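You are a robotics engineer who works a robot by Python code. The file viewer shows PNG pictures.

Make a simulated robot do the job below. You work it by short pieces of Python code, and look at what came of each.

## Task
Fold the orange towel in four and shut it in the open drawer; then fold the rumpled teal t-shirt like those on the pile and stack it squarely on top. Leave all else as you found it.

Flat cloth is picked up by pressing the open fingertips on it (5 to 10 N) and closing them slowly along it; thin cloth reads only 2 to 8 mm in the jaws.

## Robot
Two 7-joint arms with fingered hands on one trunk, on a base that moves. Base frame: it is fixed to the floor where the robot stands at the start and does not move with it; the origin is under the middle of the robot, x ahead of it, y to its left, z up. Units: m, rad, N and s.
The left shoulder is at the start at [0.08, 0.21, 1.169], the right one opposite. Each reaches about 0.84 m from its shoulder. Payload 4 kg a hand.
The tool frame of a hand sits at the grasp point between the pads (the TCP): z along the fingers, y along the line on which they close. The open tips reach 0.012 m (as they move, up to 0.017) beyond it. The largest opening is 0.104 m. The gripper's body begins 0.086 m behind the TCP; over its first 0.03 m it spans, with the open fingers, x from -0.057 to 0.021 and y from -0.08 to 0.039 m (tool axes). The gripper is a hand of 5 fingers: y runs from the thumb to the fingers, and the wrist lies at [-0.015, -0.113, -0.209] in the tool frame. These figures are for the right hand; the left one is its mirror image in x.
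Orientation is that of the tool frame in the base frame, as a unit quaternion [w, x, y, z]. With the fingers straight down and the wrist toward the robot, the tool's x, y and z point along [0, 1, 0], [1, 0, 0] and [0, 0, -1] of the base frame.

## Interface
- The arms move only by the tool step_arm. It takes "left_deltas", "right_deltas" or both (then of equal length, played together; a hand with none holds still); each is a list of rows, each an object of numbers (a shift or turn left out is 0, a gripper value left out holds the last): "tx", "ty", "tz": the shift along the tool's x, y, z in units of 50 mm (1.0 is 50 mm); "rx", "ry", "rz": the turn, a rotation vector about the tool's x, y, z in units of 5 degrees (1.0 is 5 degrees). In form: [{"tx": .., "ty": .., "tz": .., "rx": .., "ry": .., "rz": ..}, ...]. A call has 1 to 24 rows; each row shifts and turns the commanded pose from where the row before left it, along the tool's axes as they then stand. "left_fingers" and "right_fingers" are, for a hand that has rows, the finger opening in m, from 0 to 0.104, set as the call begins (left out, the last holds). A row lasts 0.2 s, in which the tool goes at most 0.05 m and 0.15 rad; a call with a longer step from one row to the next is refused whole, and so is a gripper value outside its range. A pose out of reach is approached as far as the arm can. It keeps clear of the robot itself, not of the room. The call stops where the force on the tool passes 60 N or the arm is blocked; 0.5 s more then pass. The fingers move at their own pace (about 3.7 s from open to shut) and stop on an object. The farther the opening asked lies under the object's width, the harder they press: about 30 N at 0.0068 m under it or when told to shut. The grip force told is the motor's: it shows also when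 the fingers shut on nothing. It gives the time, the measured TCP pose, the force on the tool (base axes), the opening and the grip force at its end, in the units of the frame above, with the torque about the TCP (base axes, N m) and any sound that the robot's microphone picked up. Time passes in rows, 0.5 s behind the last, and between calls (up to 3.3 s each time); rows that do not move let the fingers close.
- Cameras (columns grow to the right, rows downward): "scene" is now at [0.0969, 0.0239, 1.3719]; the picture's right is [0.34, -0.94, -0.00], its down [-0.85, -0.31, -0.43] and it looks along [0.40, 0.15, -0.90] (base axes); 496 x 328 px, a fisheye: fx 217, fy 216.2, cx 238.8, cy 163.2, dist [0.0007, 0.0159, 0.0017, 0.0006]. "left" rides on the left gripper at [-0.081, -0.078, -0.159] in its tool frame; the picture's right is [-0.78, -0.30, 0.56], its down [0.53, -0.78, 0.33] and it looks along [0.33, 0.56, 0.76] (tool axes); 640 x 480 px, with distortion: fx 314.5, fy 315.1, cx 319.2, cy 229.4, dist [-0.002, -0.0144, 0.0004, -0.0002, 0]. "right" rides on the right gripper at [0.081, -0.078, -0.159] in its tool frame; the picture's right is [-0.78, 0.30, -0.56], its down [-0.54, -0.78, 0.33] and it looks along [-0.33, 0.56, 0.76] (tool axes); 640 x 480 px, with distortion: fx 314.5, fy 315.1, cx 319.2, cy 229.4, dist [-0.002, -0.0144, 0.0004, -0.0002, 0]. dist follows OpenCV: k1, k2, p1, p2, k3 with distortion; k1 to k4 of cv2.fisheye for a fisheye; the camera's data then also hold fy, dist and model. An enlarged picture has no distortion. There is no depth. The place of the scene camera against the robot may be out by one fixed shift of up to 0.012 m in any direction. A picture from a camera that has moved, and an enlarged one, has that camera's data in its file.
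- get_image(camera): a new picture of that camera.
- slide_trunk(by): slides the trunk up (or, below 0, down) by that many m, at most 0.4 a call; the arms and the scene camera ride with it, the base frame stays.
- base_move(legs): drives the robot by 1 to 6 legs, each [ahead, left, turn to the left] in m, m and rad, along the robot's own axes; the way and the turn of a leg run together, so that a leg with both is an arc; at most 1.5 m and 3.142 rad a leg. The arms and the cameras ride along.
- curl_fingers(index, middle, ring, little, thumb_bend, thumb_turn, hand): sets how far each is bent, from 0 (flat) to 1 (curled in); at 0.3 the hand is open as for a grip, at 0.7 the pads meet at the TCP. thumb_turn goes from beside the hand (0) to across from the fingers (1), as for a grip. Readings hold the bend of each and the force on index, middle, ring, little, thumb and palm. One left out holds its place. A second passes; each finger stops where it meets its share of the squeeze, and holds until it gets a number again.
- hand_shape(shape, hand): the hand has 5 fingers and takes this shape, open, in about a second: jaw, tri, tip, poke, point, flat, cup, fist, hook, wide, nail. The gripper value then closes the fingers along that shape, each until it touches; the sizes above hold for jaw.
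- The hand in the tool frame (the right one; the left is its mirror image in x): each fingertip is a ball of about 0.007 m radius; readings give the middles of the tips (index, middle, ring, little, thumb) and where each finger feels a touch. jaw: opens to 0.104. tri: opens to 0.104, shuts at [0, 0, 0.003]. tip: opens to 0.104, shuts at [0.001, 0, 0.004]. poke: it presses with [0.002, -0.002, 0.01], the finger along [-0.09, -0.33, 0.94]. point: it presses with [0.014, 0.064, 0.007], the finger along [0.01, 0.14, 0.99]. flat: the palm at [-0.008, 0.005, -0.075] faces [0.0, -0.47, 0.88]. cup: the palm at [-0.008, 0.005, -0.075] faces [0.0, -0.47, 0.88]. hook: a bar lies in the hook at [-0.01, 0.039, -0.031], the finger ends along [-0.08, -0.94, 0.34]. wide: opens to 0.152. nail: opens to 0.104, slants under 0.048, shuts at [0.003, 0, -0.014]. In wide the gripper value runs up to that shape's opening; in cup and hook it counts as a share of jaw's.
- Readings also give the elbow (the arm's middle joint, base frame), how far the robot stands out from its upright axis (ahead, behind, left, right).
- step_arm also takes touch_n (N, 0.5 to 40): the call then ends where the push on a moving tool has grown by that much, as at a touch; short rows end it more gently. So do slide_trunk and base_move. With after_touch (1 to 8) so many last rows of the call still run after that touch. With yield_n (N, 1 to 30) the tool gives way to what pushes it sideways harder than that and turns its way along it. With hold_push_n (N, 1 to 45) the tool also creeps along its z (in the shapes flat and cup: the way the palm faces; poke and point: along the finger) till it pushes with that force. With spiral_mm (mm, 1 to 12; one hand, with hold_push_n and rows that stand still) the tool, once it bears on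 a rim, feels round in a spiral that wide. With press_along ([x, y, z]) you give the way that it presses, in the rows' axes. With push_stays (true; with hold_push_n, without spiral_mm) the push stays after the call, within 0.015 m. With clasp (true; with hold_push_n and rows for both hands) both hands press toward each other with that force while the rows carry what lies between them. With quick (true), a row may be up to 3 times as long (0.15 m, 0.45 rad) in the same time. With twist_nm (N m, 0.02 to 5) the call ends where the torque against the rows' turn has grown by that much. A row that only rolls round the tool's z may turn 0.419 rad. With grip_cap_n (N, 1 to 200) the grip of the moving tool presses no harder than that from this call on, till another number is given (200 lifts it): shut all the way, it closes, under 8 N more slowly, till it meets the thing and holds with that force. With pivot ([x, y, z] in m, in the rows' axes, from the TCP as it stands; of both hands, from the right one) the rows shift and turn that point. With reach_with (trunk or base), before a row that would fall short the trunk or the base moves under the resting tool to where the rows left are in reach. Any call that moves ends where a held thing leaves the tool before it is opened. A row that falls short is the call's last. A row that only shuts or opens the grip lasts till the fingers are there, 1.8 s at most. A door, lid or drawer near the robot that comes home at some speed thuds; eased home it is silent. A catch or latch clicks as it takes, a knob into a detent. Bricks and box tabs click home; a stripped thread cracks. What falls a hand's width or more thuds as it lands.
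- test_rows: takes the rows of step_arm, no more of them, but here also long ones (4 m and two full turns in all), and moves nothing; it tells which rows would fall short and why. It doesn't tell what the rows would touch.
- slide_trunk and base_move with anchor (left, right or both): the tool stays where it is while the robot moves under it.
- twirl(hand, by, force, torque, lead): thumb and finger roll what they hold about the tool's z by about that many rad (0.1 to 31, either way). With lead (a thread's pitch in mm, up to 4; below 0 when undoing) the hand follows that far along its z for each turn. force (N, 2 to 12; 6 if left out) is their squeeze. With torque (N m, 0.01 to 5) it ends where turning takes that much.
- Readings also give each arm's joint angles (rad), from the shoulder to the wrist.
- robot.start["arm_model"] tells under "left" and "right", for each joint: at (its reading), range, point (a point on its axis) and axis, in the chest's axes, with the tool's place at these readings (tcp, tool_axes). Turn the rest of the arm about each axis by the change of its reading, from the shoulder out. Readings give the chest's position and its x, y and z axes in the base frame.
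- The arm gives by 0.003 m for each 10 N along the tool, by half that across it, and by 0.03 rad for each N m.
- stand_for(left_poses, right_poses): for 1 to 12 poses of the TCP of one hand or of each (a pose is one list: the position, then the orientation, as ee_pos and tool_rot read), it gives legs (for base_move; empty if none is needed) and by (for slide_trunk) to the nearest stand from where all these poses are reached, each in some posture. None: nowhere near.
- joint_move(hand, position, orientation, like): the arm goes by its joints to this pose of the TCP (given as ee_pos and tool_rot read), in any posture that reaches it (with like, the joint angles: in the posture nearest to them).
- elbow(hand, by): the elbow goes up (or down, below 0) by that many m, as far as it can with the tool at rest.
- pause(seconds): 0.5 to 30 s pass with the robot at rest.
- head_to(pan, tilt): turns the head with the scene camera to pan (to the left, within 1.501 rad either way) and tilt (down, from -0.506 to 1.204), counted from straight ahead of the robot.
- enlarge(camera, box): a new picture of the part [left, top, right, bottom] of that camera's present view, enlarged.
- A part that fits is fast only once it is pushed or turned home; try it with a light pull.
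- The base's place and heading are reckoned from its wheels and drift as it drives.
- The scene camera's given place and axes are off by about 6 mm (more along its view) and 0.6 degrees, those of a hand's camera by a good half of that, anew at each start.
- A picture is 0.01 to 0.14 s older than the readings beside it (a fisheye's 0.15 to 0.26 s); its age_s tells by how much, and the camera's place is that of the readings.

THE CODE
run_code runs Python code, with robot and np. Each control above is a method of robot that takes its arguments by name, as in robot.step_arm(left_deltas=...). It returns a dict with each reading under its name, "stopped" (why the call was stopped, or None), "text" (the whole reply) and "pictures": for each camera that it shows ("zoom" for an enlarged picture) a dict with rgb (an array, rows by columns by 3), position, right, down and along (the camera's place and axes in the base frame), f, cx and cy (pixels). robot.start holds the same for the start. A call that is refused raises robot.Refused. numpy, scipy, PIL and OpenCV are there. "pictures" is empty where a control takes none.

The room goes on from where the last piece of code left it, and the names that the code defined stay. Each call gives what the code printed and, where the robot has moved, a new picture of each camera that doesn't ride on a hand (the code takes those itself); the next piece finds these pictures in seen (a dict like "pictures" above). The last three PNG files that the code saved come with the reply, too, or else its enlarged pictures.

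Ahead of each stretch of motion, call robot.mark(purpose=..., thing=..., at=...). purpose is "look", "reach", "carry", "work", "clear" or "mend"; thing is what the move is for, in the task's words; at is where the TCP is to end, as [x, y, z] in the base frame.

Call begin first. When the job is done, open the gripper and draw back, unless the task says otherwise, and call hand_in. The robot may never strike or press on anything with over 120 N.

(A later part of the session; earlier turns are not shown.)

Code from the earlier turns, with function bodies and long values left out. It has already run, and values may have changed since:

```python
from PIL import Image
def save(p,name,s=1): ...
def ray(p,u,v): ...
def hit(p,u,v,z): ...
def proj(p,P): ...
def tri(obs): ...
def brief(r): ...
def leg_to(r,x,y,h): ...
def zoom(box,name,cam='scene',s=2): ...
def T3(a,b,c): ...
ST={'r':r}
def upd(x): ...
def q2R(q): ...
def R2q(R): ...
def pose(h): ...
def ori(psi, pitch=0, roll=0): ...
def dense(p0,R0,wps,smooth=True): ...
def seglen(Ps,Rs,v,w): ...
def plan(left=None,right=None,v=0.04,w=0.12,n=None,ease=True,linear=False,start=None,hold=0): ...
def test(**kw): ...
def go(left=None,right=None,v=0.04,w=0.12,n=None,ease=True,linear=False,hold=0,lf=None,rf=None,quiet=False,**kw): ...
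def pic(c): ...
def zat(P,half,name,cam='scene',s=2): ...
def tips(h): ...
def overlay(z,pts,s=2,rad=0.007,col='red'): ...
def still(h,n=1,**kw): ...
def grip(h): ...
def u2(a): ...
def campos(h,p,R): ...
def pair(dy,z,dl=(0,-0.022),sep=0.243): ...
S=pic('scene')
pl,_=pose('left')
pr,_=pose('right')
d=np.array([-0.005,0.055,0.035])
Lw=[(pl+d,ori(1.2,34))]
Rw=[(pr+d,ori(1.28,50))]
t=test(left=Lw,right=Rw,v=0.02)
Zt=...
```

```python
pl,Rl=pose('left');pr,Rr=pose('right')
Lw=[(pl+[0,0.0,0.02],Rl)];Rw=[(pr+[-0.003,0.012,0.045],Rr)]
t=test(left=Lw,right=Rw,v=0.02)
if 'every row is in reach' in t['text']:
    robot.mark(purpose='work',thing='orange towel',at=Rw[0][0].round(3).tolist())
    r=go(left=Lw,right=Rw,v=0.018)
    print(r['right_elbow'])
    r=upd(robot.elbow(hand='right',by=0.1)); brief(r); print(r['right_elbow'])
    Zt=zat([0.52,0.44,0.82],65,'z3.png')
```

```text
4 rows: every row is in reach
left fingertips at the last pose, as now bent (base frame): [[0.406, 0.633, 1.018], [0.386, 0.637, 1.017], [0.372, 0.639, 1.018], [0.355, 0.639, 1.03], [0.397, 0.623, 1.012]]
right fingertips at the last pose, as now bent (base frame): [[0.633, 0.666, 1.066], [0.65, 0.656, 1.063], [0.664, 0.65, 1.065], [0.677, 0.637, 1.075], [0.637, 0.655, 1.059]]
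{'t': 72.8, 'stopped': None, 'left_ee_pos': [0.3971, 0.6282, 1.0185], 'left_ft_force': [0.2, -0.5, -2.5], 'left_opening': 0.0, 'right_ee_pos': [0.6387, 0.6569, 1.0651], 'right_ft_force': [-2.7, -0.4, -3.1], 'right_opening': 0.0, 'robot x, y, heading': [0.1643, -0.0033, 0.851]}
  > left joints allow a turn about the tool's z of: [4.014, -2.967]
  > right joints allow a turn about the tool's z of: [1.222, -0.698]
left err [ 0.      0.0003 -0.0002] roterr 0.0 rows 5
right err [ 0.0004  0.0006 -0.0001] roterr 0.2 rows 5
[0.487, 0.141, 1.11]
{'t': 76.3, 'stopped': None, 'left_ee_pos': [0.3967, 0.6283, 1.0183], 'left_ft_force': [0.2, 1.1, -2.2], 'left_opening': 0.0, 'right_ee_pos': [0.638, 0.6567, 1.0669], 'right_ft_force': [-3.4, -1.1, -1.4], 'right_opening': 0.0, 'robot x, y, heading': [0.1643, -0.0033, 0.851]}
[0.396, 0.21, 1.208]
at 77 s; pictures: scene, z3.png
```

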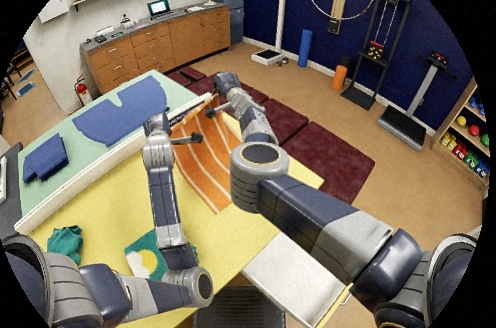

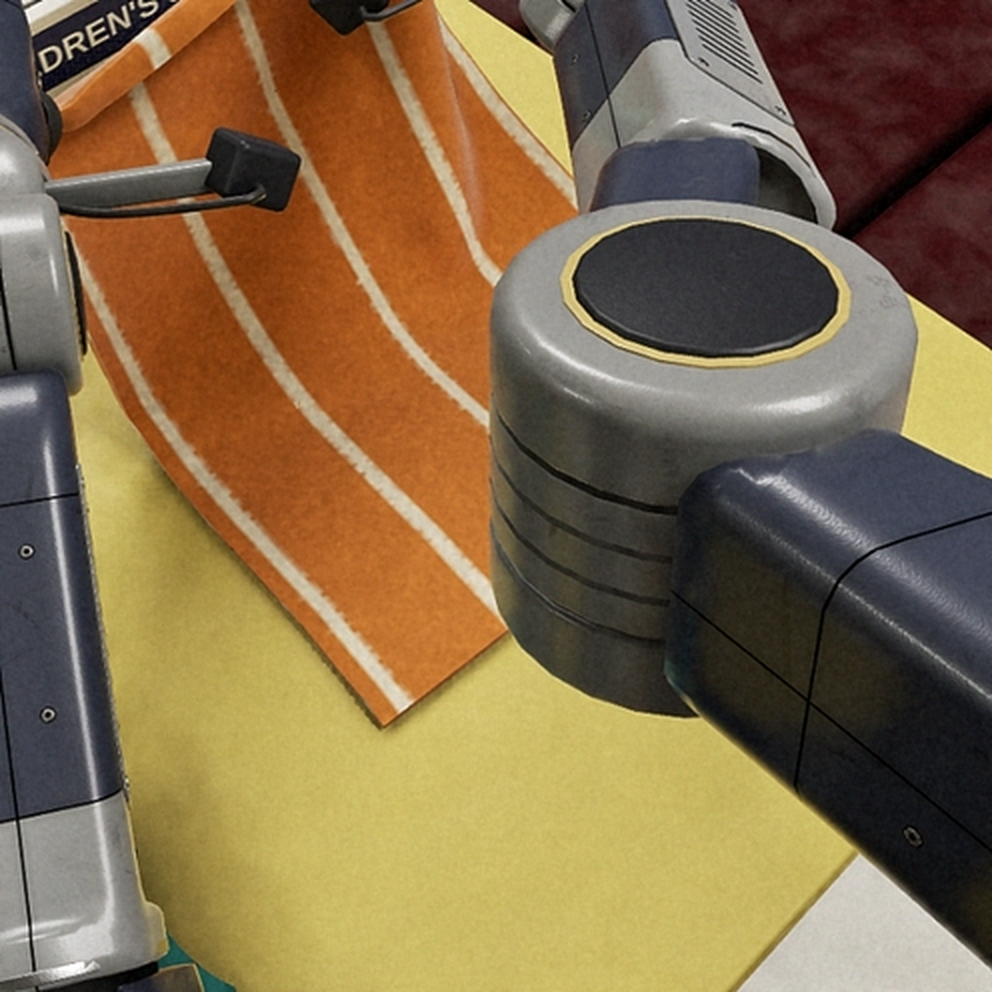

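```python
r=upd(robot.elbow(hand='right',by=-0.14)); print(r['right_elbow'],r['right_joint angles'])
Zt=zat([0.52,0.46,0.82],65,'z3.png')
pl,Rl=pose('left');pr,Rr=pose('right')
Lw=[([0.397,0.615,0.965],ori(1.2,32))];Rw=[([0.638,0.632,0.98],ori(1.35,45))]
t=test(left=Lw,right=Rw,v=0.02)
```

```text
[0.448, 0.158, 1.113] [-0.407, 1.045, 0.314, 0.483, 1.393, -0.164, -1.674]
6 rows: every row is in reach
left fingertips at the last pose, as now bent (base frame): [[0.406, 0.62, 0.964], [0.386, 0.623, 0.963], [0.372, 0.626, 0.965], [0.355, 0.627, 0.977], [0.397, 0.61, 0.959]]
right fingertips at the last pose, as now bent (base frame): [[0.631, 0.64, 0.981], [0.649, 0.632, 0.978], [0.663, 0.627, 0.98], [0.677, 0.615, 0.991], [0.636, 0.63, 0.974]]
at 80 s; pictures: scene, z3.png
```

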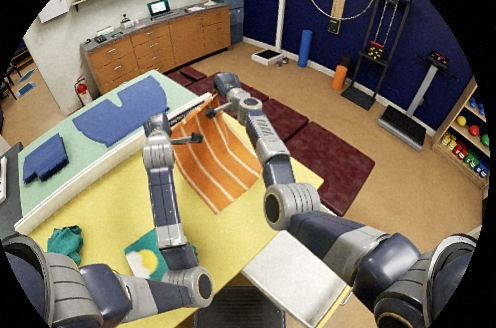

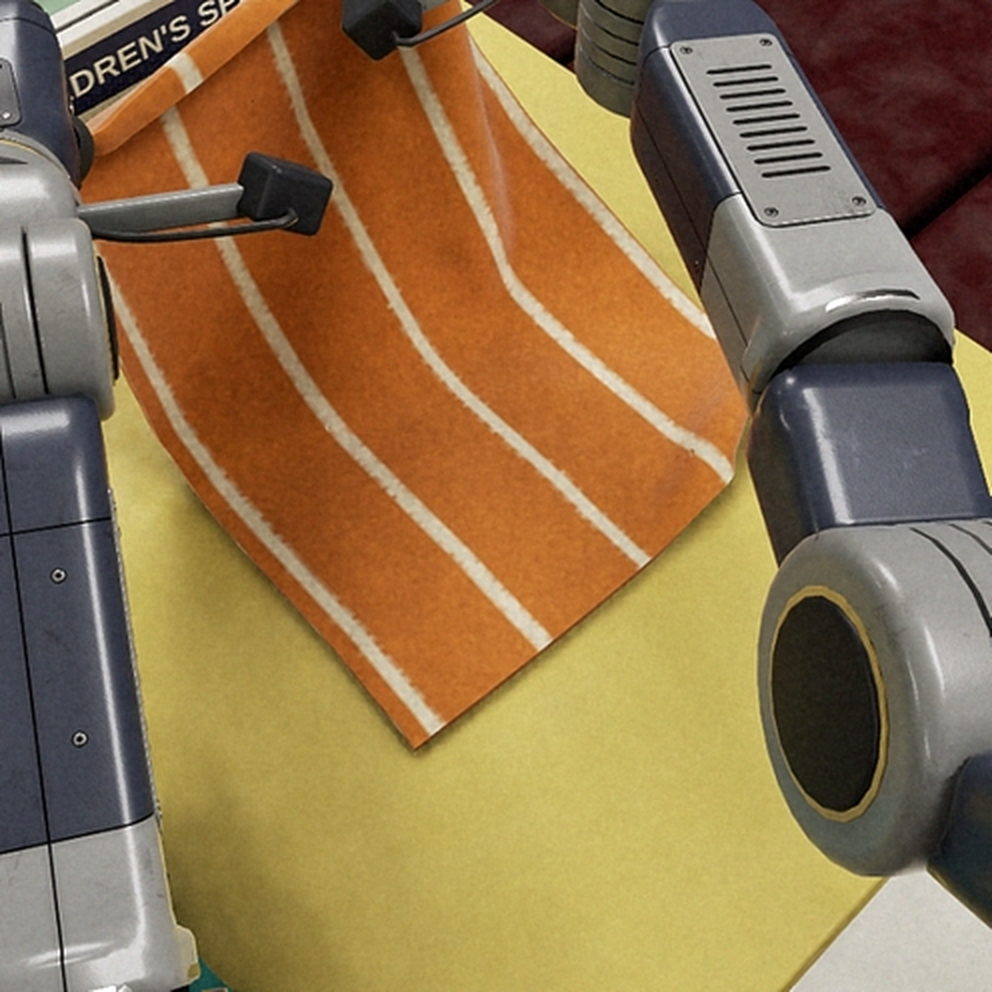

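```python
robot.mark(purpose='work',thing='orange towel',at=[0.638,0.66,1.11])
r=go(left=[(pl+[0,-0.005,0.02],Rl)],right=[(pr+[0.0,0.003,0.045],Rr)],v=0.018)
Zt=zat([0.52,0.46,0.82],65,'z3.png'); print(r['right_elbow'])
```

```text
{'t': 80.8, 'stopped': None, 'left_ee_pos': [0.3977, 0.6232, 1.039], 'left_ft_force': [2.7, 1.1, -1.5], 'left_opening': 0.0, 'right_ee_pos': [0.638, 0.6589, 1.1096], 'right_ft_force': [-5.1, -0.6, -3.4], 'right_opening': 0.0, 'robot x, y, heading': [0.1643, -0.0033, 0.851]}
  > left joints allow a turn about the tool's z of: [4.014, -2.967]
  > right joints allow a turn about the tool's z of: [1.222, -0.698]
left err [0.0006 0.0001 0.0007] roterr 0.3 rows 5
right err [-0.0015 -0.0009 -0.0005] roterr 0.1 rows 5
[0.441, 0.166, 1.121]
at 81 s; pictures: scene, z3.png
```

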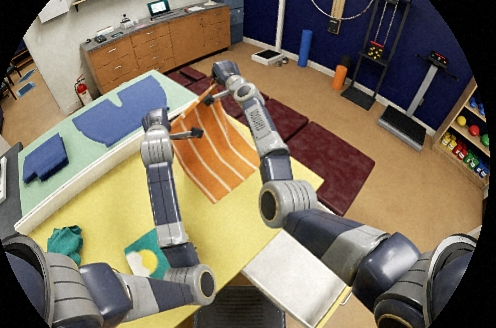

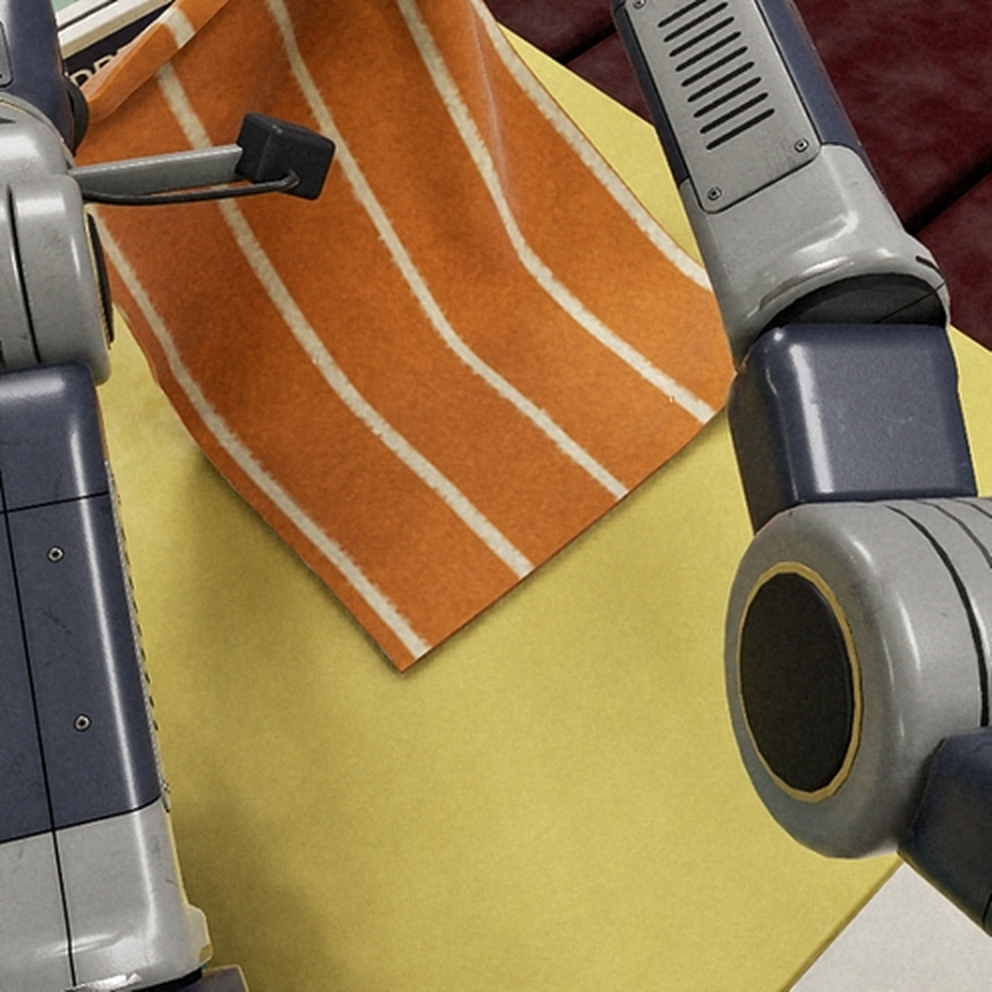

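```python
for n,(u,v,z) in dict(cl=(402,672,0.802),s5=(420,657,0.802),s4=(525,574,0.802),s3=(622,495,0.802),s2=(708,419,0.802),edgeL=(250,505,0.803),edgeR=(700,272,0.803)).items(): print(n,hit(Zt,u/2,v/2,z).round(3))
Lw=[([0.395,0.655,0.965],ori(1.2,36))];Rw=[([0.632,0.685,0.985],ori(1.2,52))]
t=test(left=Lw,right=Rw,v=0.02)
```

```text
cl [0.412 0.418 0.802]
s5 [0.424 0.418 0.802]
s4 [0.495 0.421 0.802]
s3 [0.567 0.424 0.802]
s2 [0.638 0.431 0.802]
edgeL [0.409 0.552 0.803]
edgeR [0.712 0.515 0.803]
8 rows: right hand would fall short: row 6, 7, 8 (row 6: joint 4, 7 at its end (1 is at the shoulder); short by 0.02 m and 0.017 rad; the last pose is in reach with the trunk moved by -0.1 m; with reach_with the robot looks for a place from which the rows are in reach)
left fingertips at the last pose, as now bent (base frame): [[0.404, 0.661, 0.965], [0.383, 0.664, 0.963], [0.369, 0.666, 0.964], [0.352, 0.666, 0.976], [0.394, 0.651, 0.958]]
right fingertips at the last pose, as now bent (base frame): [[0.628, 0.695, 0.987], [0.645, 0.684, 0.983], [0.658, 0.677, 0.986], [0.669, 0.662, 0.995], [0.632, 0.685, 0.98]]
at 81 s; pictures: scene
```

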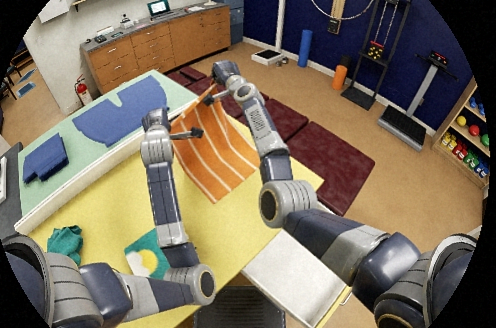

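```python
print(ST['r']['left_elbow'],ST['r']['chest position'])
Rw=[([0.655,0.64,1.015],ori(1.25,45)),([0.663,0.57,0.975],ori(1.35,38)),([0.669,0.495,0.915],ori(1.5,30)),([0.672,0.455,0.87],ori(1.6,22))]
Lw=[([0.415,0.627,0.995],ori(1.2,32)),([0.421,0.563,0.96],ori(1.2,27)),([0.427,0.495,0.908],ori(1.2,22)),([0.430,0.46,0.867],ori(1.2,18))]
t=test(left=Lw,right=Rw,v=0.025)
```

```text
[0.194, 0.187, 1.009] [0.1687, -0.0005, 1.2789]
15 rows: every row is in reach
left fingertips at the last pose, as now bent (base frame): [[0.437, 0.465, 0.864], [0.417, 0.468, 0.864], [0.403, 0.47, 0.866], [0.387, 0.474, 0.879], [0.427, 0.454, 0.862]]
right fingertips at the last pose, as now bent (base frame): [[0.665, 0.462, 0.869], [0.684, 0.456, 0.868], [0.699, 0.456, 0.871], [0.715, 0.454, 0.884], [0.673, 0.451, 0.867]]
at 81 s; pictures: scene
```

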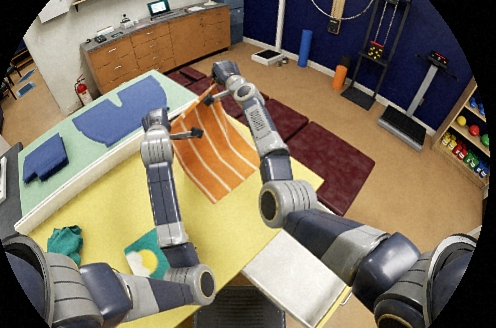

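```python
robot.mark(purpose='work',thing='orange towel',at=[0.672,0.44,0.825])
r=go(left=Lw,right=Rw,v=0.025); print(r['left_elbow'],r['right_elbow'],r['right_joint angles'])
Zt=zat([0.55,0.5,0.82],55,'z3.png')
L7=pic('left');R7=pic('right')
Image.fromarray(np.hstack([L7['rgb'],R7['rgb']])).resize((1920,720)).save('lr.png')
```

```text
{'t': 84.6, 'stopped': None, 'left_ee_pos': [0.4282, 0.4593, 0.8664], 'left_ft_force': [0.3, 0.9, -1.2], 'left_opening': 0.0, 'right_ee_pos': [0.6727, 0.4532, 0.8723], 'right_ft_force': [-2.0, 0.7, 0.6], 'right_opening': 0.0, 'robot x, y, heading': [0.1643, -0.0033, 0.851]}
  > left joints allow a turn about the tool's z of: [3.665, -2.618]
  > right joints allow a turn about the tool's z of: [2.443, -0.698]
left err [-0.0018 -0.0007 -0.0006] roterr 0.4 rows 15
right err [ 0.0007 -0.0018  0.0023] roterr 0.4 rows 15
[0.091, 0.159, 0.982] [0.483, 0.051, 1.031] [-0.033, 0.667, 0.098, 0.824, 0.852, -0.864, -1.175]
at 85 s; pictures: scene, z3.png, lr.png
```

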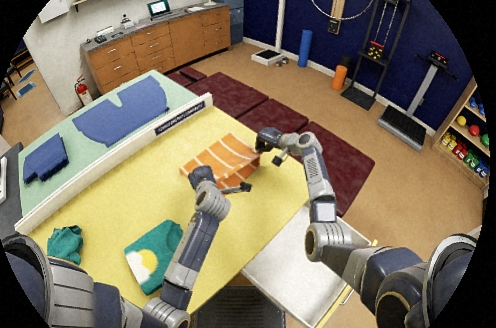

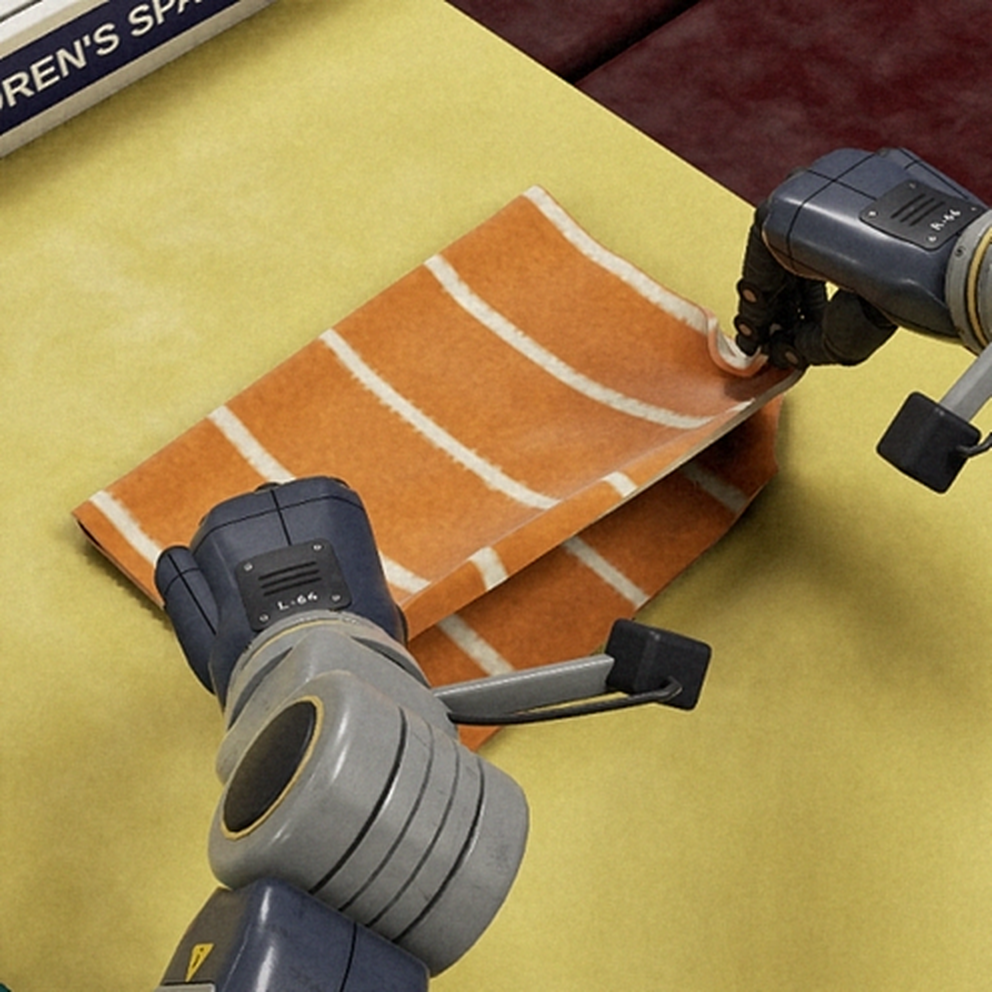

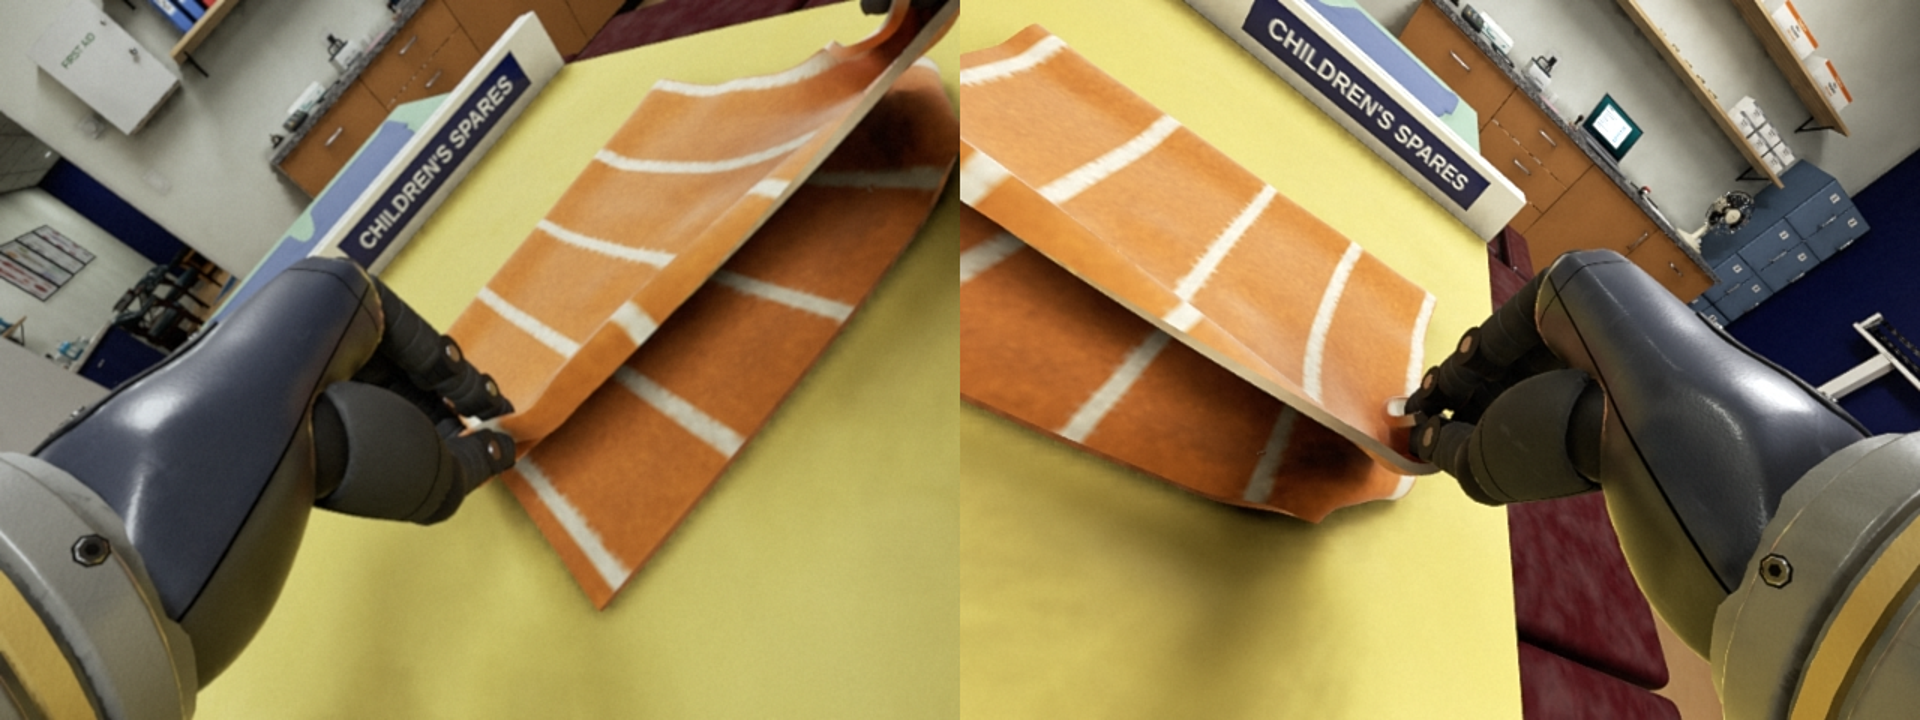

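```python
hl=lambda u,v,z: hit(L7,u/1.5,v/1.5,z).round(3)
hr=lambda u,v,z: hit(R7,(u-960)/1.5,v/1.5,z).round(3)
print('bottom L cam',hl(602,609,.802),hl(617,590,.802),hl(733,450,.802),hl(845,313,.802))
print('bottom R cam',hr(1072,438,.802),hr(1256,500,.802),hr(1318,522,.802),hr(1412,490,.806))
print('s3 bottom',tri([(L7,845/1.5,313/1.5),(R7,112/1.5,438/1.5)]))
print('s3 top',tri([(L7,775/1.5,193/1.5),(R7,216/1.5,327/1.5)]))
print('s4 top',tri([(L7,646/1.5,335/1.5),(Zt,495/2,585/2)]))
print('fold s3',tri([(L7,542/1.5,224/1.5),(R7,309/1.5,188/1.5)]),'fold s1',tri([(L7,660/1.5,84/1.5),(R7,468/1.5,296/1.5)]))
print('fold s5',hit(Zt,97/2,495/2,.815).round(3),'s3',hit(Zt,327/2,335/2,.815).round(3),'s1',hit(Zt,535/2,190/2,.815).round(3), 'bot s3',hit(Zt,640/2,603/2,.802).round(3))
```

```text
bottom L cam [0.41  0.41  0.802] [0.419 0.411 0.802] [0.492 0.416 0.802] [0.564 0.422 0.802]
bottom R cam [0.564 0.425 0.802] [0.634 0.435 0.802] [0.663 0.439 0.802] [0.707 0.478 0.806]
s3 bottom (array([0.56401554, 0.42293433, 0.80230113]), [0.0014, 0.0014])
s3 top (array([0.57245751, 0.44381518, 0.85659214]), [0.0008, 0.0008])
s4 top (array([0.50302714, 0.44931424, 0.84895878]), [0.0013, 0.0013])
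fold s3 (array([0.54704865, 0.63233492, 0.81710165]), [0.0015, 0.0015]) fold s1 (array([0.68192912, 0.63289321, 0.82352674]), [0.0016, 0.0016])
fold s5 [0.41  0.629 0.815] s3 [0.55  0.641 0.815] s1 [0.694 0.652 0.815] bot s3 [0.566 0.425 0.802]
at 85 s; pictures: none, as the robot has not moved
```

```python
robot.mark(purpose='work',thing='orange towel',at=[0.666,0.436,0.83])
r=go(left=[([0.421,0.440,0.828],ori(1.25,14))],right=[([0.666,0.436,0.83],ori(1.5,16))],v=0.015)
robot.mark(purpose='clear',thing='orange towel',at=[0.69,0.40,0.93])
r=still(['left','right'],1,left_fingers=0.03,right_fingers=0.03)
r=go(left=[([0.415,0.432,0.86],ori(1.2,14)),([0.385,0.44,0.94],ori(0.9,10))],right=[([0.69,0.43,0.85],ori(1.45,16)),([0.69,0.39,0.94],ori(1.2,10))],v=0.025)
Zt=zat([0.55,0.52,0.81],50,'z3.png')
L7=pic('left');R7=pic('right')
Image.fromarray(np.hstack([L7['rgb'],R7['rgb']])).resize((1920,720)).save('lr.png')
```

```text
{'t': 86.3, 'stopped': None, 'left_ee_pos': [0.4208, 0.4397, 0.8279], 'left_ft_force': [0.9, 0.0, -0.2], 'left_opening': 0.0, 'right_ee_pos': [0.666, 0.4363, 0.8299], 'right_ft_force': [-2.5, 2.9, 2.3], 'right_opening': 0.0, 'robot x, y, heading': [0.1643, -0.0033, 0.851]}
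  > left joints allow a turn about the tool's z of: [3.84, -2.443]
  > right joints allow a turn about the tool's z of: [2.094, -0.698]
left err [-0.0002 -0.0003 -0.0001] roterr 0.2 rows 5
right err [ 0.      0.0003 -0.0001] roterr 0.3 rows 5
{'t': 88.4, 'stopped': None, 'left_ee_pos': [0.4204, 0.4404, 0.8282], 'left_ft_force': [-1.9, -0.2, 0.0], 'left_opening': 0.0304, 'right_ee_pos': [0.6654, 0.4383, 0.8289], 'right_ft_force': [-0.6, 1.5, 1.7], 'right_opening': 0.0248, 'robot x, y, heading': [0.1643, -0.0033, 0.851]}
  > left joints allow a turn about the tool's z of: [3.84, -2.443]
  > right joints allow a turn about the tool's z of: [2.094, -0.698]
{'t': 90.4, 'stopped': None, 'left_ee_pos': [0.385, 0.44, 0.9409], 'left_ft_force': [0.1, 1.1, -0.2], 'left_opening': 0.0304, 'right_ee_pos': [0.6904, 0.3889, 0.9404], 'right_ft_force': [-0.4, 0.3, 0.0], 'right_opening': 0.0311, 'robot x, y, heading': [0.1643, -0.0034, 0.851]}
  > left joints allow a turn about the tool's z of: [1.745, -3.316]
  > right joints allow a turn about the tool's z of: [2.269, -1.571]
left err [0.     0.     0.0009] roterr 0.3 rows 7
right err [ 0.0004 -0.0011  0.0004] roterr 0.5 rows 7
at 90 s; pictures: scene, z3.png, lr.png
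```

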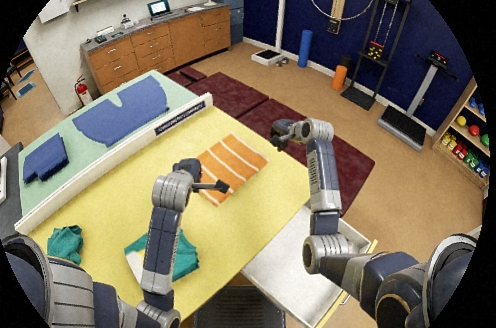

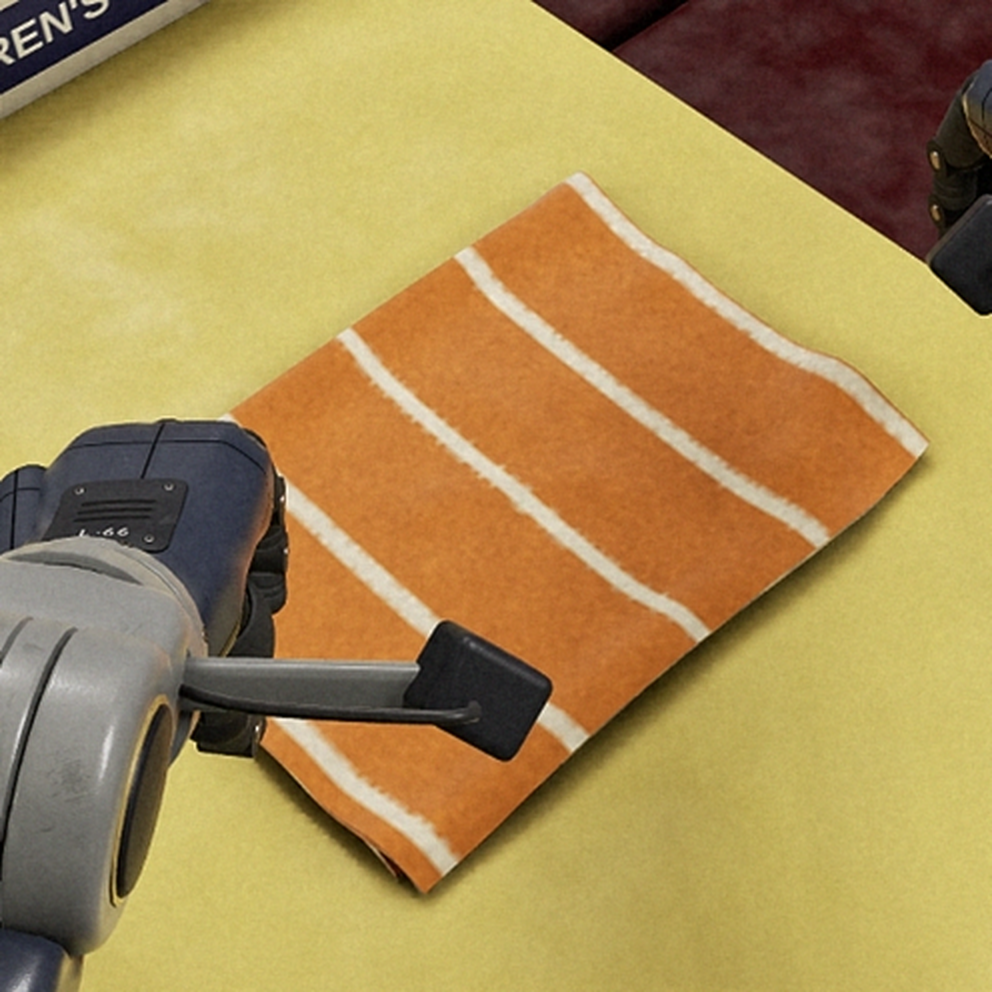

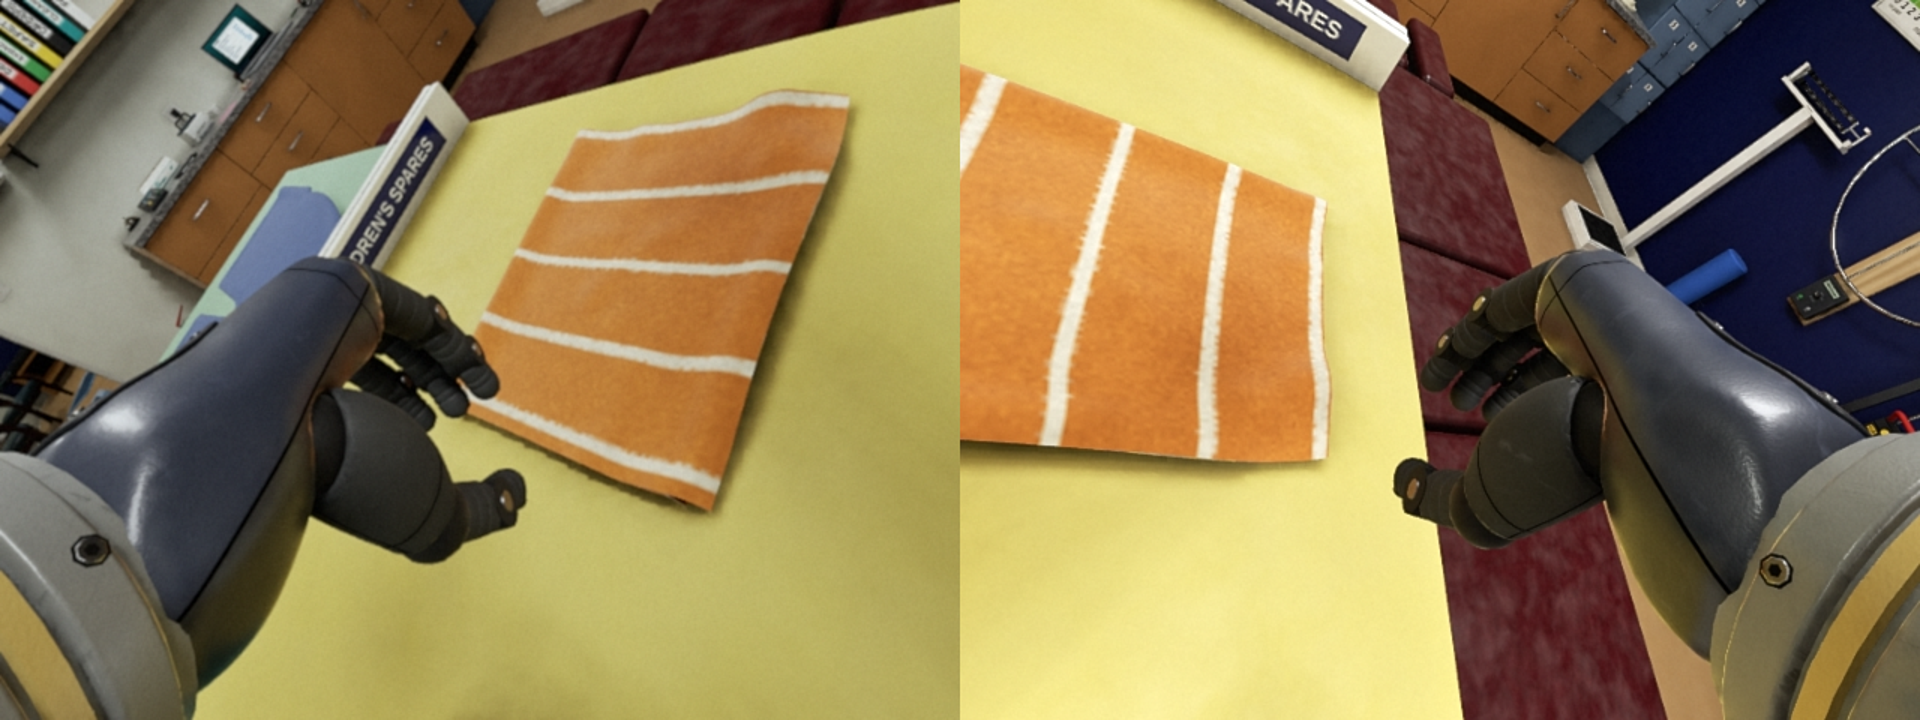

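```python
print('NL',hl(712,513,.808),hit(Zt,425/2,893/2,.808).round(3),'bottom NL',hit(Zt,398/2,880/2,.802).round(3))
print('NR',hl(850,96,.808),hr(1326,459,.808),hit(Zt,929/2,445/2,.808).round(3))
print('FR',hl(580,130,.815),hr(1327,201,.815),hit(Zt,582/2,172/2,.815).round(3))
print('left edge',hl(468,415,.808),hl(600,472,.808),'fold s4',hl(484,316,.815))
AM=robot.start['arm_model']
def shoulder(h,x,y,hd,cz):
    s=0.21 if h=='left' else -0.21
    return np.array([x+0.081*np.cos(hd)-s*np.sin(hd),y+0.081*np.sin(hd)+s*np.cos(hd),cz])
def wrist(h,p,R): return np.array(p)+R@np.array([0.015 if h=='left' else -0.015,-0.113,-0.209])
def ext(h,p,R,b): return round(float(np.linalg.norm(wrist(h,p,R)-shoulder(h,*b))),3)
print('ref',ext('right',[0.6413,0.6443,1.0202],ori(1.28,50),(0.1643,-0.0033,0.851,1.279)),ext('right',[0.632,0.685,0.985],ori(1.2,52),(0.1643,-0.0033,0.851,1.279)))
for b in [(0.175,0.005,0.45,1.22),(0.175,0.005,0.55,1.22),(0.175,0.005,0.65,1.22)]:
    print(b,ext('left',[0.41,0.595,0.812],ori(-0.2,2),b),ext('left',[0.67,0.615,0.835],ori(0.0,20),b),ext('right',[0.425,0.435,0.812],ori(0.45,2),b),ext('right',[0.685,0.455,0.835],ori(0.55,20),b))
```

```text
NL [0.408 0.394 0.808] [0.412 0.397 0.808] bottom NL [0.409 0.41  0.802]
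NR [0.699 0.417 0.808] [0.704 0.42  0.808] [0.706 0.422 0.808]
FR [0.695 0.641 0.815] [0.696 0.645 0.815] [0.698 0.646 0.815]
left edge [0.393 0.59  0.808] [0.401 0.462 0.808] fold s4 [0.478 0.627 0.815]
ref 0.581 0.627
(0.175, 0.005, 0.45, 1.22) 0.473 0.57 0.557 0.584
(0.175, 0.005, 0.55, 1.22) 0.483 0.585 0.541 0.564
(0.175, 0.005, 0.65, 1.22) 0.495 0.603 0.525 0.544
at 90 s; pictures: none, as the robot has not moved
```

```python
robot.mark(purpose='reach',thing='orange towel',at=[0.418,0.443,0.85])
r=upd(robot.base_move(legs=[leg_to(r,0.175,0.005,0.55)],anchor='both')); brief(r)
r=upd(robot.slide_trunk(by=-0.055)); brief(r)
psR,psL=0.58,-0.30
gR=np.array([0.394,0.428,0])+0.03*u2(psR); gL=np.array([0.380,0.603,0])+0.03*u2(psL)
gR[2]=gL[2]=0.85
RgR,RgL=ori(psR,6),ori(psL,6)
print(gR,gL,campos('right',gR,RgR),campos('left',gL,RgL))
Lw=[([0.395,0.55,0.895],ori(0.1,8)),(gL,RgL)]; Rw=[([0.53,0.41,0.895],ori(0.8,8)),(gR,RgR)]
t=test(left=Lw,right=Rw)
```

```text
{'t': 93.5, 'stopped': None, 'left_ee_pos': [0.3834, 0.4403, 0.9405], 'left_ft_force': [-0.2, 0.8, -2.2], 'left_opening': 0.0304, 'right_ee_pos': [0.6895, 0.3907, 0.941], 'right_ft_force': [-1.0, -3.0, -1.6], 'right_opening': 0.0311, 'robot x, y, heading': [0.1769, 0.0056, 0.555]}
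{'t': 94.8, 'stopped': None, 'left_ee_pos': [0.3839, 0.4403, 0.8861], 'left_ft_force': [-0.1, 1.7, -1.7], 'left_opening': 0.0304, 'right_ee_pos': [0.6899, 0.3906, 0.8863], 'right_ft_force': [-2.7, 0.2, -1.0], 'right_opening': 0.0311, 'robot x, y, heading': [0.1769, 0.0057, 0.555]}
[0.41909388 0.44444072 0.85      ] [0.40866009 0.59413439 0.85      ] [0.29591524 0.46057432 0.99997576] [0.2947372  0.54458799 0.99997576]
12 rows: every row is in reach
left fingertips at the last pose, as now bent (base frame): [[0.428, 0.582, 0.848], [0.433, 0.598, 0.848], [0.439, 0.614, 0.851], [0.443, 0.629, 0.864], [0.387, 0.601, 0.844]]
right fingertips at the last pose, as now bent (base frame): [[0.435, 0.461, 0.848], [0.444, 0.447, 0.848], [0.454, 0.433, 0.851], [0.462, 0.42, 0.864], [0.401, 0.432, 0.844]]
at 95 s; pictures: scene
```

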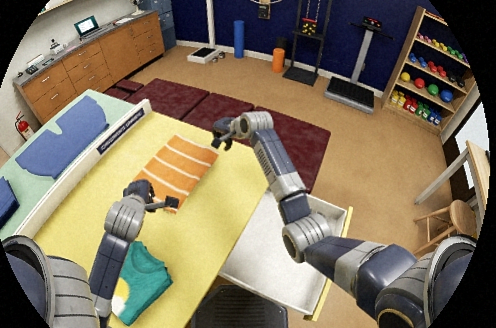

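```python
r=go(left=Lw,right=Rw,lf=0.05,rf=0.05); print(r['left_elbow'],r['right_elbow'])
L7=pic('left');R7=pic('right')
Image.fromarray(np.hstack([L7['rgb'],R7['rgb']])).resize((1920,720)).save('lr.png')
print(tips('left').round(3),tips('right').round(3))
```

```text
{'t': 98.3, 'stopped': None, 'left_ee_pos': [0.4082, 0.5941, 0.8491], 'left_ft_force': [-1.0, 1.2, 0.4], 'left_opening': 0.0492, 'right_ee_pos': [0.4196, 0.4449, 0.8494], 'right_ft_force': [-0.7, -0.2, 1.1], 'right_opening': 0.0495, 'robot x, y, heading': [0.1769, 0.0057, 0.555]}
  > left joints allow a turn about the tool's z of: [0.0, -1.571]
  > right joints allow a turn about the tool's z of: [0.698, -2.269]
left err [-0.0005 -0.     -0.0009] roterr 0.2 rows 12
right err [ 0.0005  0.0005 -0.0006] roterr 0.1 rows 12
[0.047, 0.46, 1.059] [0.357, 0.062, 0.995]
[[0.437 0.579 0.849]
 [0.443 0.595 0.848]
 [0.448 0.611 0.852]
 [0.452 0.625 0.864]
 [0.377 0.604 0.843]] [[0.443 0.467 0.848]
 [0.453 0.454 0.849]
 [0.462 0.438 0.851]
 [0.47  0.427 0.865]
 [0.393 0.427 0.843]]
at 98 s; pictures: scene, lr.png
```

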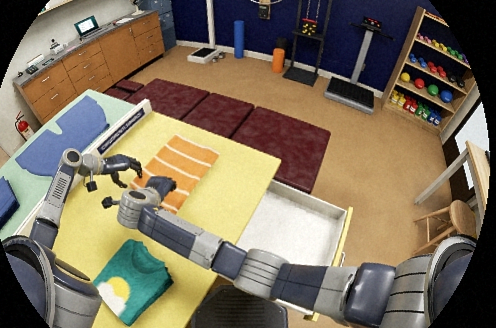

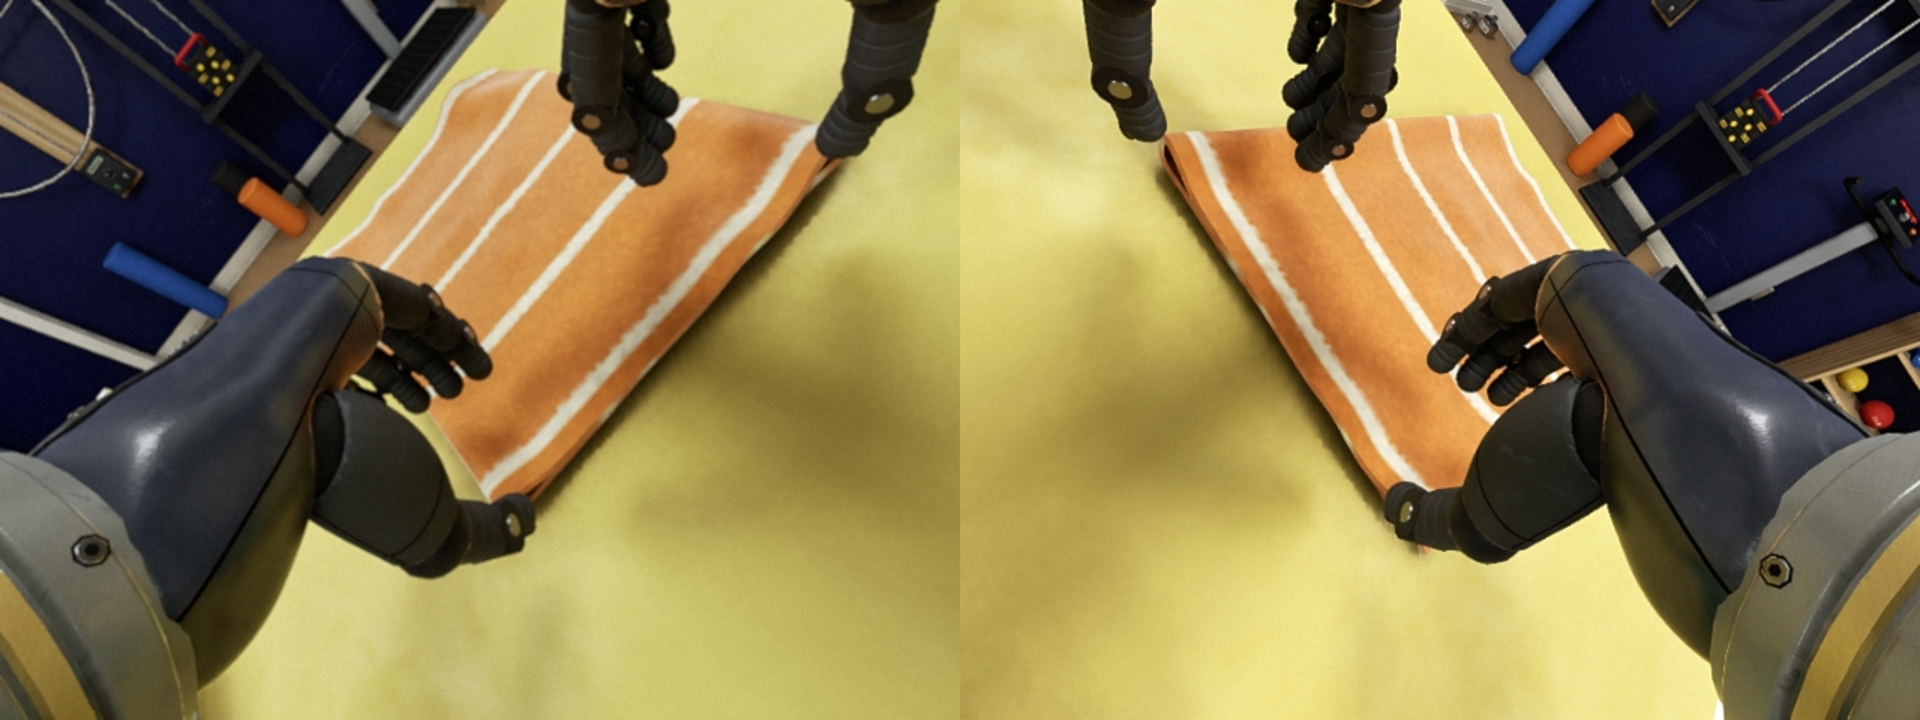

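```python
print(hl(545,492,.80),hl(660,360,.80),hl(770,240,.80),hl(838,162,.802),'|',hr(1163,150,.806),hr(1300,385,.80),hr(1420,548,.806))
gL2=gL+[0.001,0,0]; gR2=gR.copy(); gL2[2]=gR2[2]=0.8145
robot.mark(purpose='reach',thing='orange towel',at=gR2.round(3).tolist())
r=go(left=[(gL2,ori(psL,5))],right=[(gR2,ori(psR,5))],v=0.012)
def pinch(hs,n=9,fw=0.0,force=6,**kw):
    a={}
    for h in hs:
        a[h+'_deltas']=[dict(ty=fw/n/0.05)]*n+[dict(tx=0.)]*2; a[h+'_fingers']=0.0
    x=upd(robot.step_arm(**a,hold_push_n=force,**kw)); brief(x)
    for h in hs: grip(h)
    return x
def lr(name='lr.png'):
    global L7,R7
    L7=pic('left');R7=pic('right')
    Image.fromarray(np.hstack([L7['rgb'],R7['rgb']])).resize((1920,720),Image.LANCZOS).save(name)
def handzoom(name='hz.png',half=75):
    a=zat(pose('left')[0],half,name,'left');b=zat(pose('right')[0],half,name,'right')
    Image.fromarray(np.hstack([a['rgb'],b['rgb']])).resize((1600,600),Image.LANCZOS).save(name); return a,b
handzoom('hz0.png')
r=pinch(['left','right'],n=8,fw=0.008)
handzoom(); lr()
```

```text
[0.397 0.603 0.8  ] [0.403 0.523 0.8  ] [0.406 0.453 0.8  ] [0.408 0.411 0.802] | [0.402 0.621 0.806] [0.405 0.493 0.8  ] [0.413 0.401 0.806]
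{'t': 100.3, 'stopped': None, 'left_ee_pos': [0.4077, 0.5942, 0.8212], 'left_ft_force': [-2.3, 1.2, 0.4], 'left_opening': 0.0492, 'right_ee_pos': [0.4193, 0.4441, 0.8181], 'right_ft_force': [-2.3, -0.1, 1.2], 'right_opening': 0.0495, 'robot x, y, heading': [0.1769, 0.0057, 0.555]}
  > left hand out of reach, approached as far as the arm can: row 4 (row 4: joint 1 at its end (1 is at the shoulder); short by 0.003 m and 0.0 rad)
  > left joints allow a turn about the tool's z of: [0.0, -0.524]
  > right joints allow a turn about the tool's z of: [0.524, -2.269]
left err [-0.002   0.0001  0.0067] roterr 0.3 rows 5
right err [ 0.0002 -0.0003  0.0036] roterr 0.2 rows 5
{'t': 101.3, 'stopped': None, 'left_ee_pos': [0.4085, 0.5949, 0.8218], 'left_ft_force': [-2.1, 0.8, 0.2], 'left_opening': 0.0276, 'right_ee_pos': [0.4209, 0.4452, 0.8176], 'right_ft_force': [-1.5, -0.1, 1.8], 'right_opening': 0.032, 'robot x, y, heading': [0.1769, 0.0057, 0.555]}
  > left hand out of reach, approached as far as the arm can: row 2 (row 2: joint 1 at its end (1 is at the shoulder); short by 0.0 m and 0.0 rad)
  > left joints allow a turn about the tool's z of: [0.0, -0.524]
  > right joints allow a turn about the tool's z of: [0.524, -2.094]
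left open 0.0276 force 0.1 [0.1, 0.1, 0.0, 0.0, 0.0, 0.0] tips [[-0.0059, 0.0192, 0.0033], [0.0111, 0.02, 0.0034], [0.0276, 0.019, 0.0012], [0.0431, 0.0224, -0.0118], [-0.0002, -0.0228, 0.0032]]
right open 0.032 force 0.0 [0.0, 0.0, 0.1, 0.0, 0.1, 0.0] tips [[0.0063, 0.0216, 0.0044], [-0.0113, 0.0216, 0.0037], [-0.0276, 0.0182, 0.0016], [-0.0419, 0.0241, -0.0109], [-0.0007, -0.025, 0.0027]]
at 103 s; pictures: scene, hz0.png, hz.png, lr.png
```

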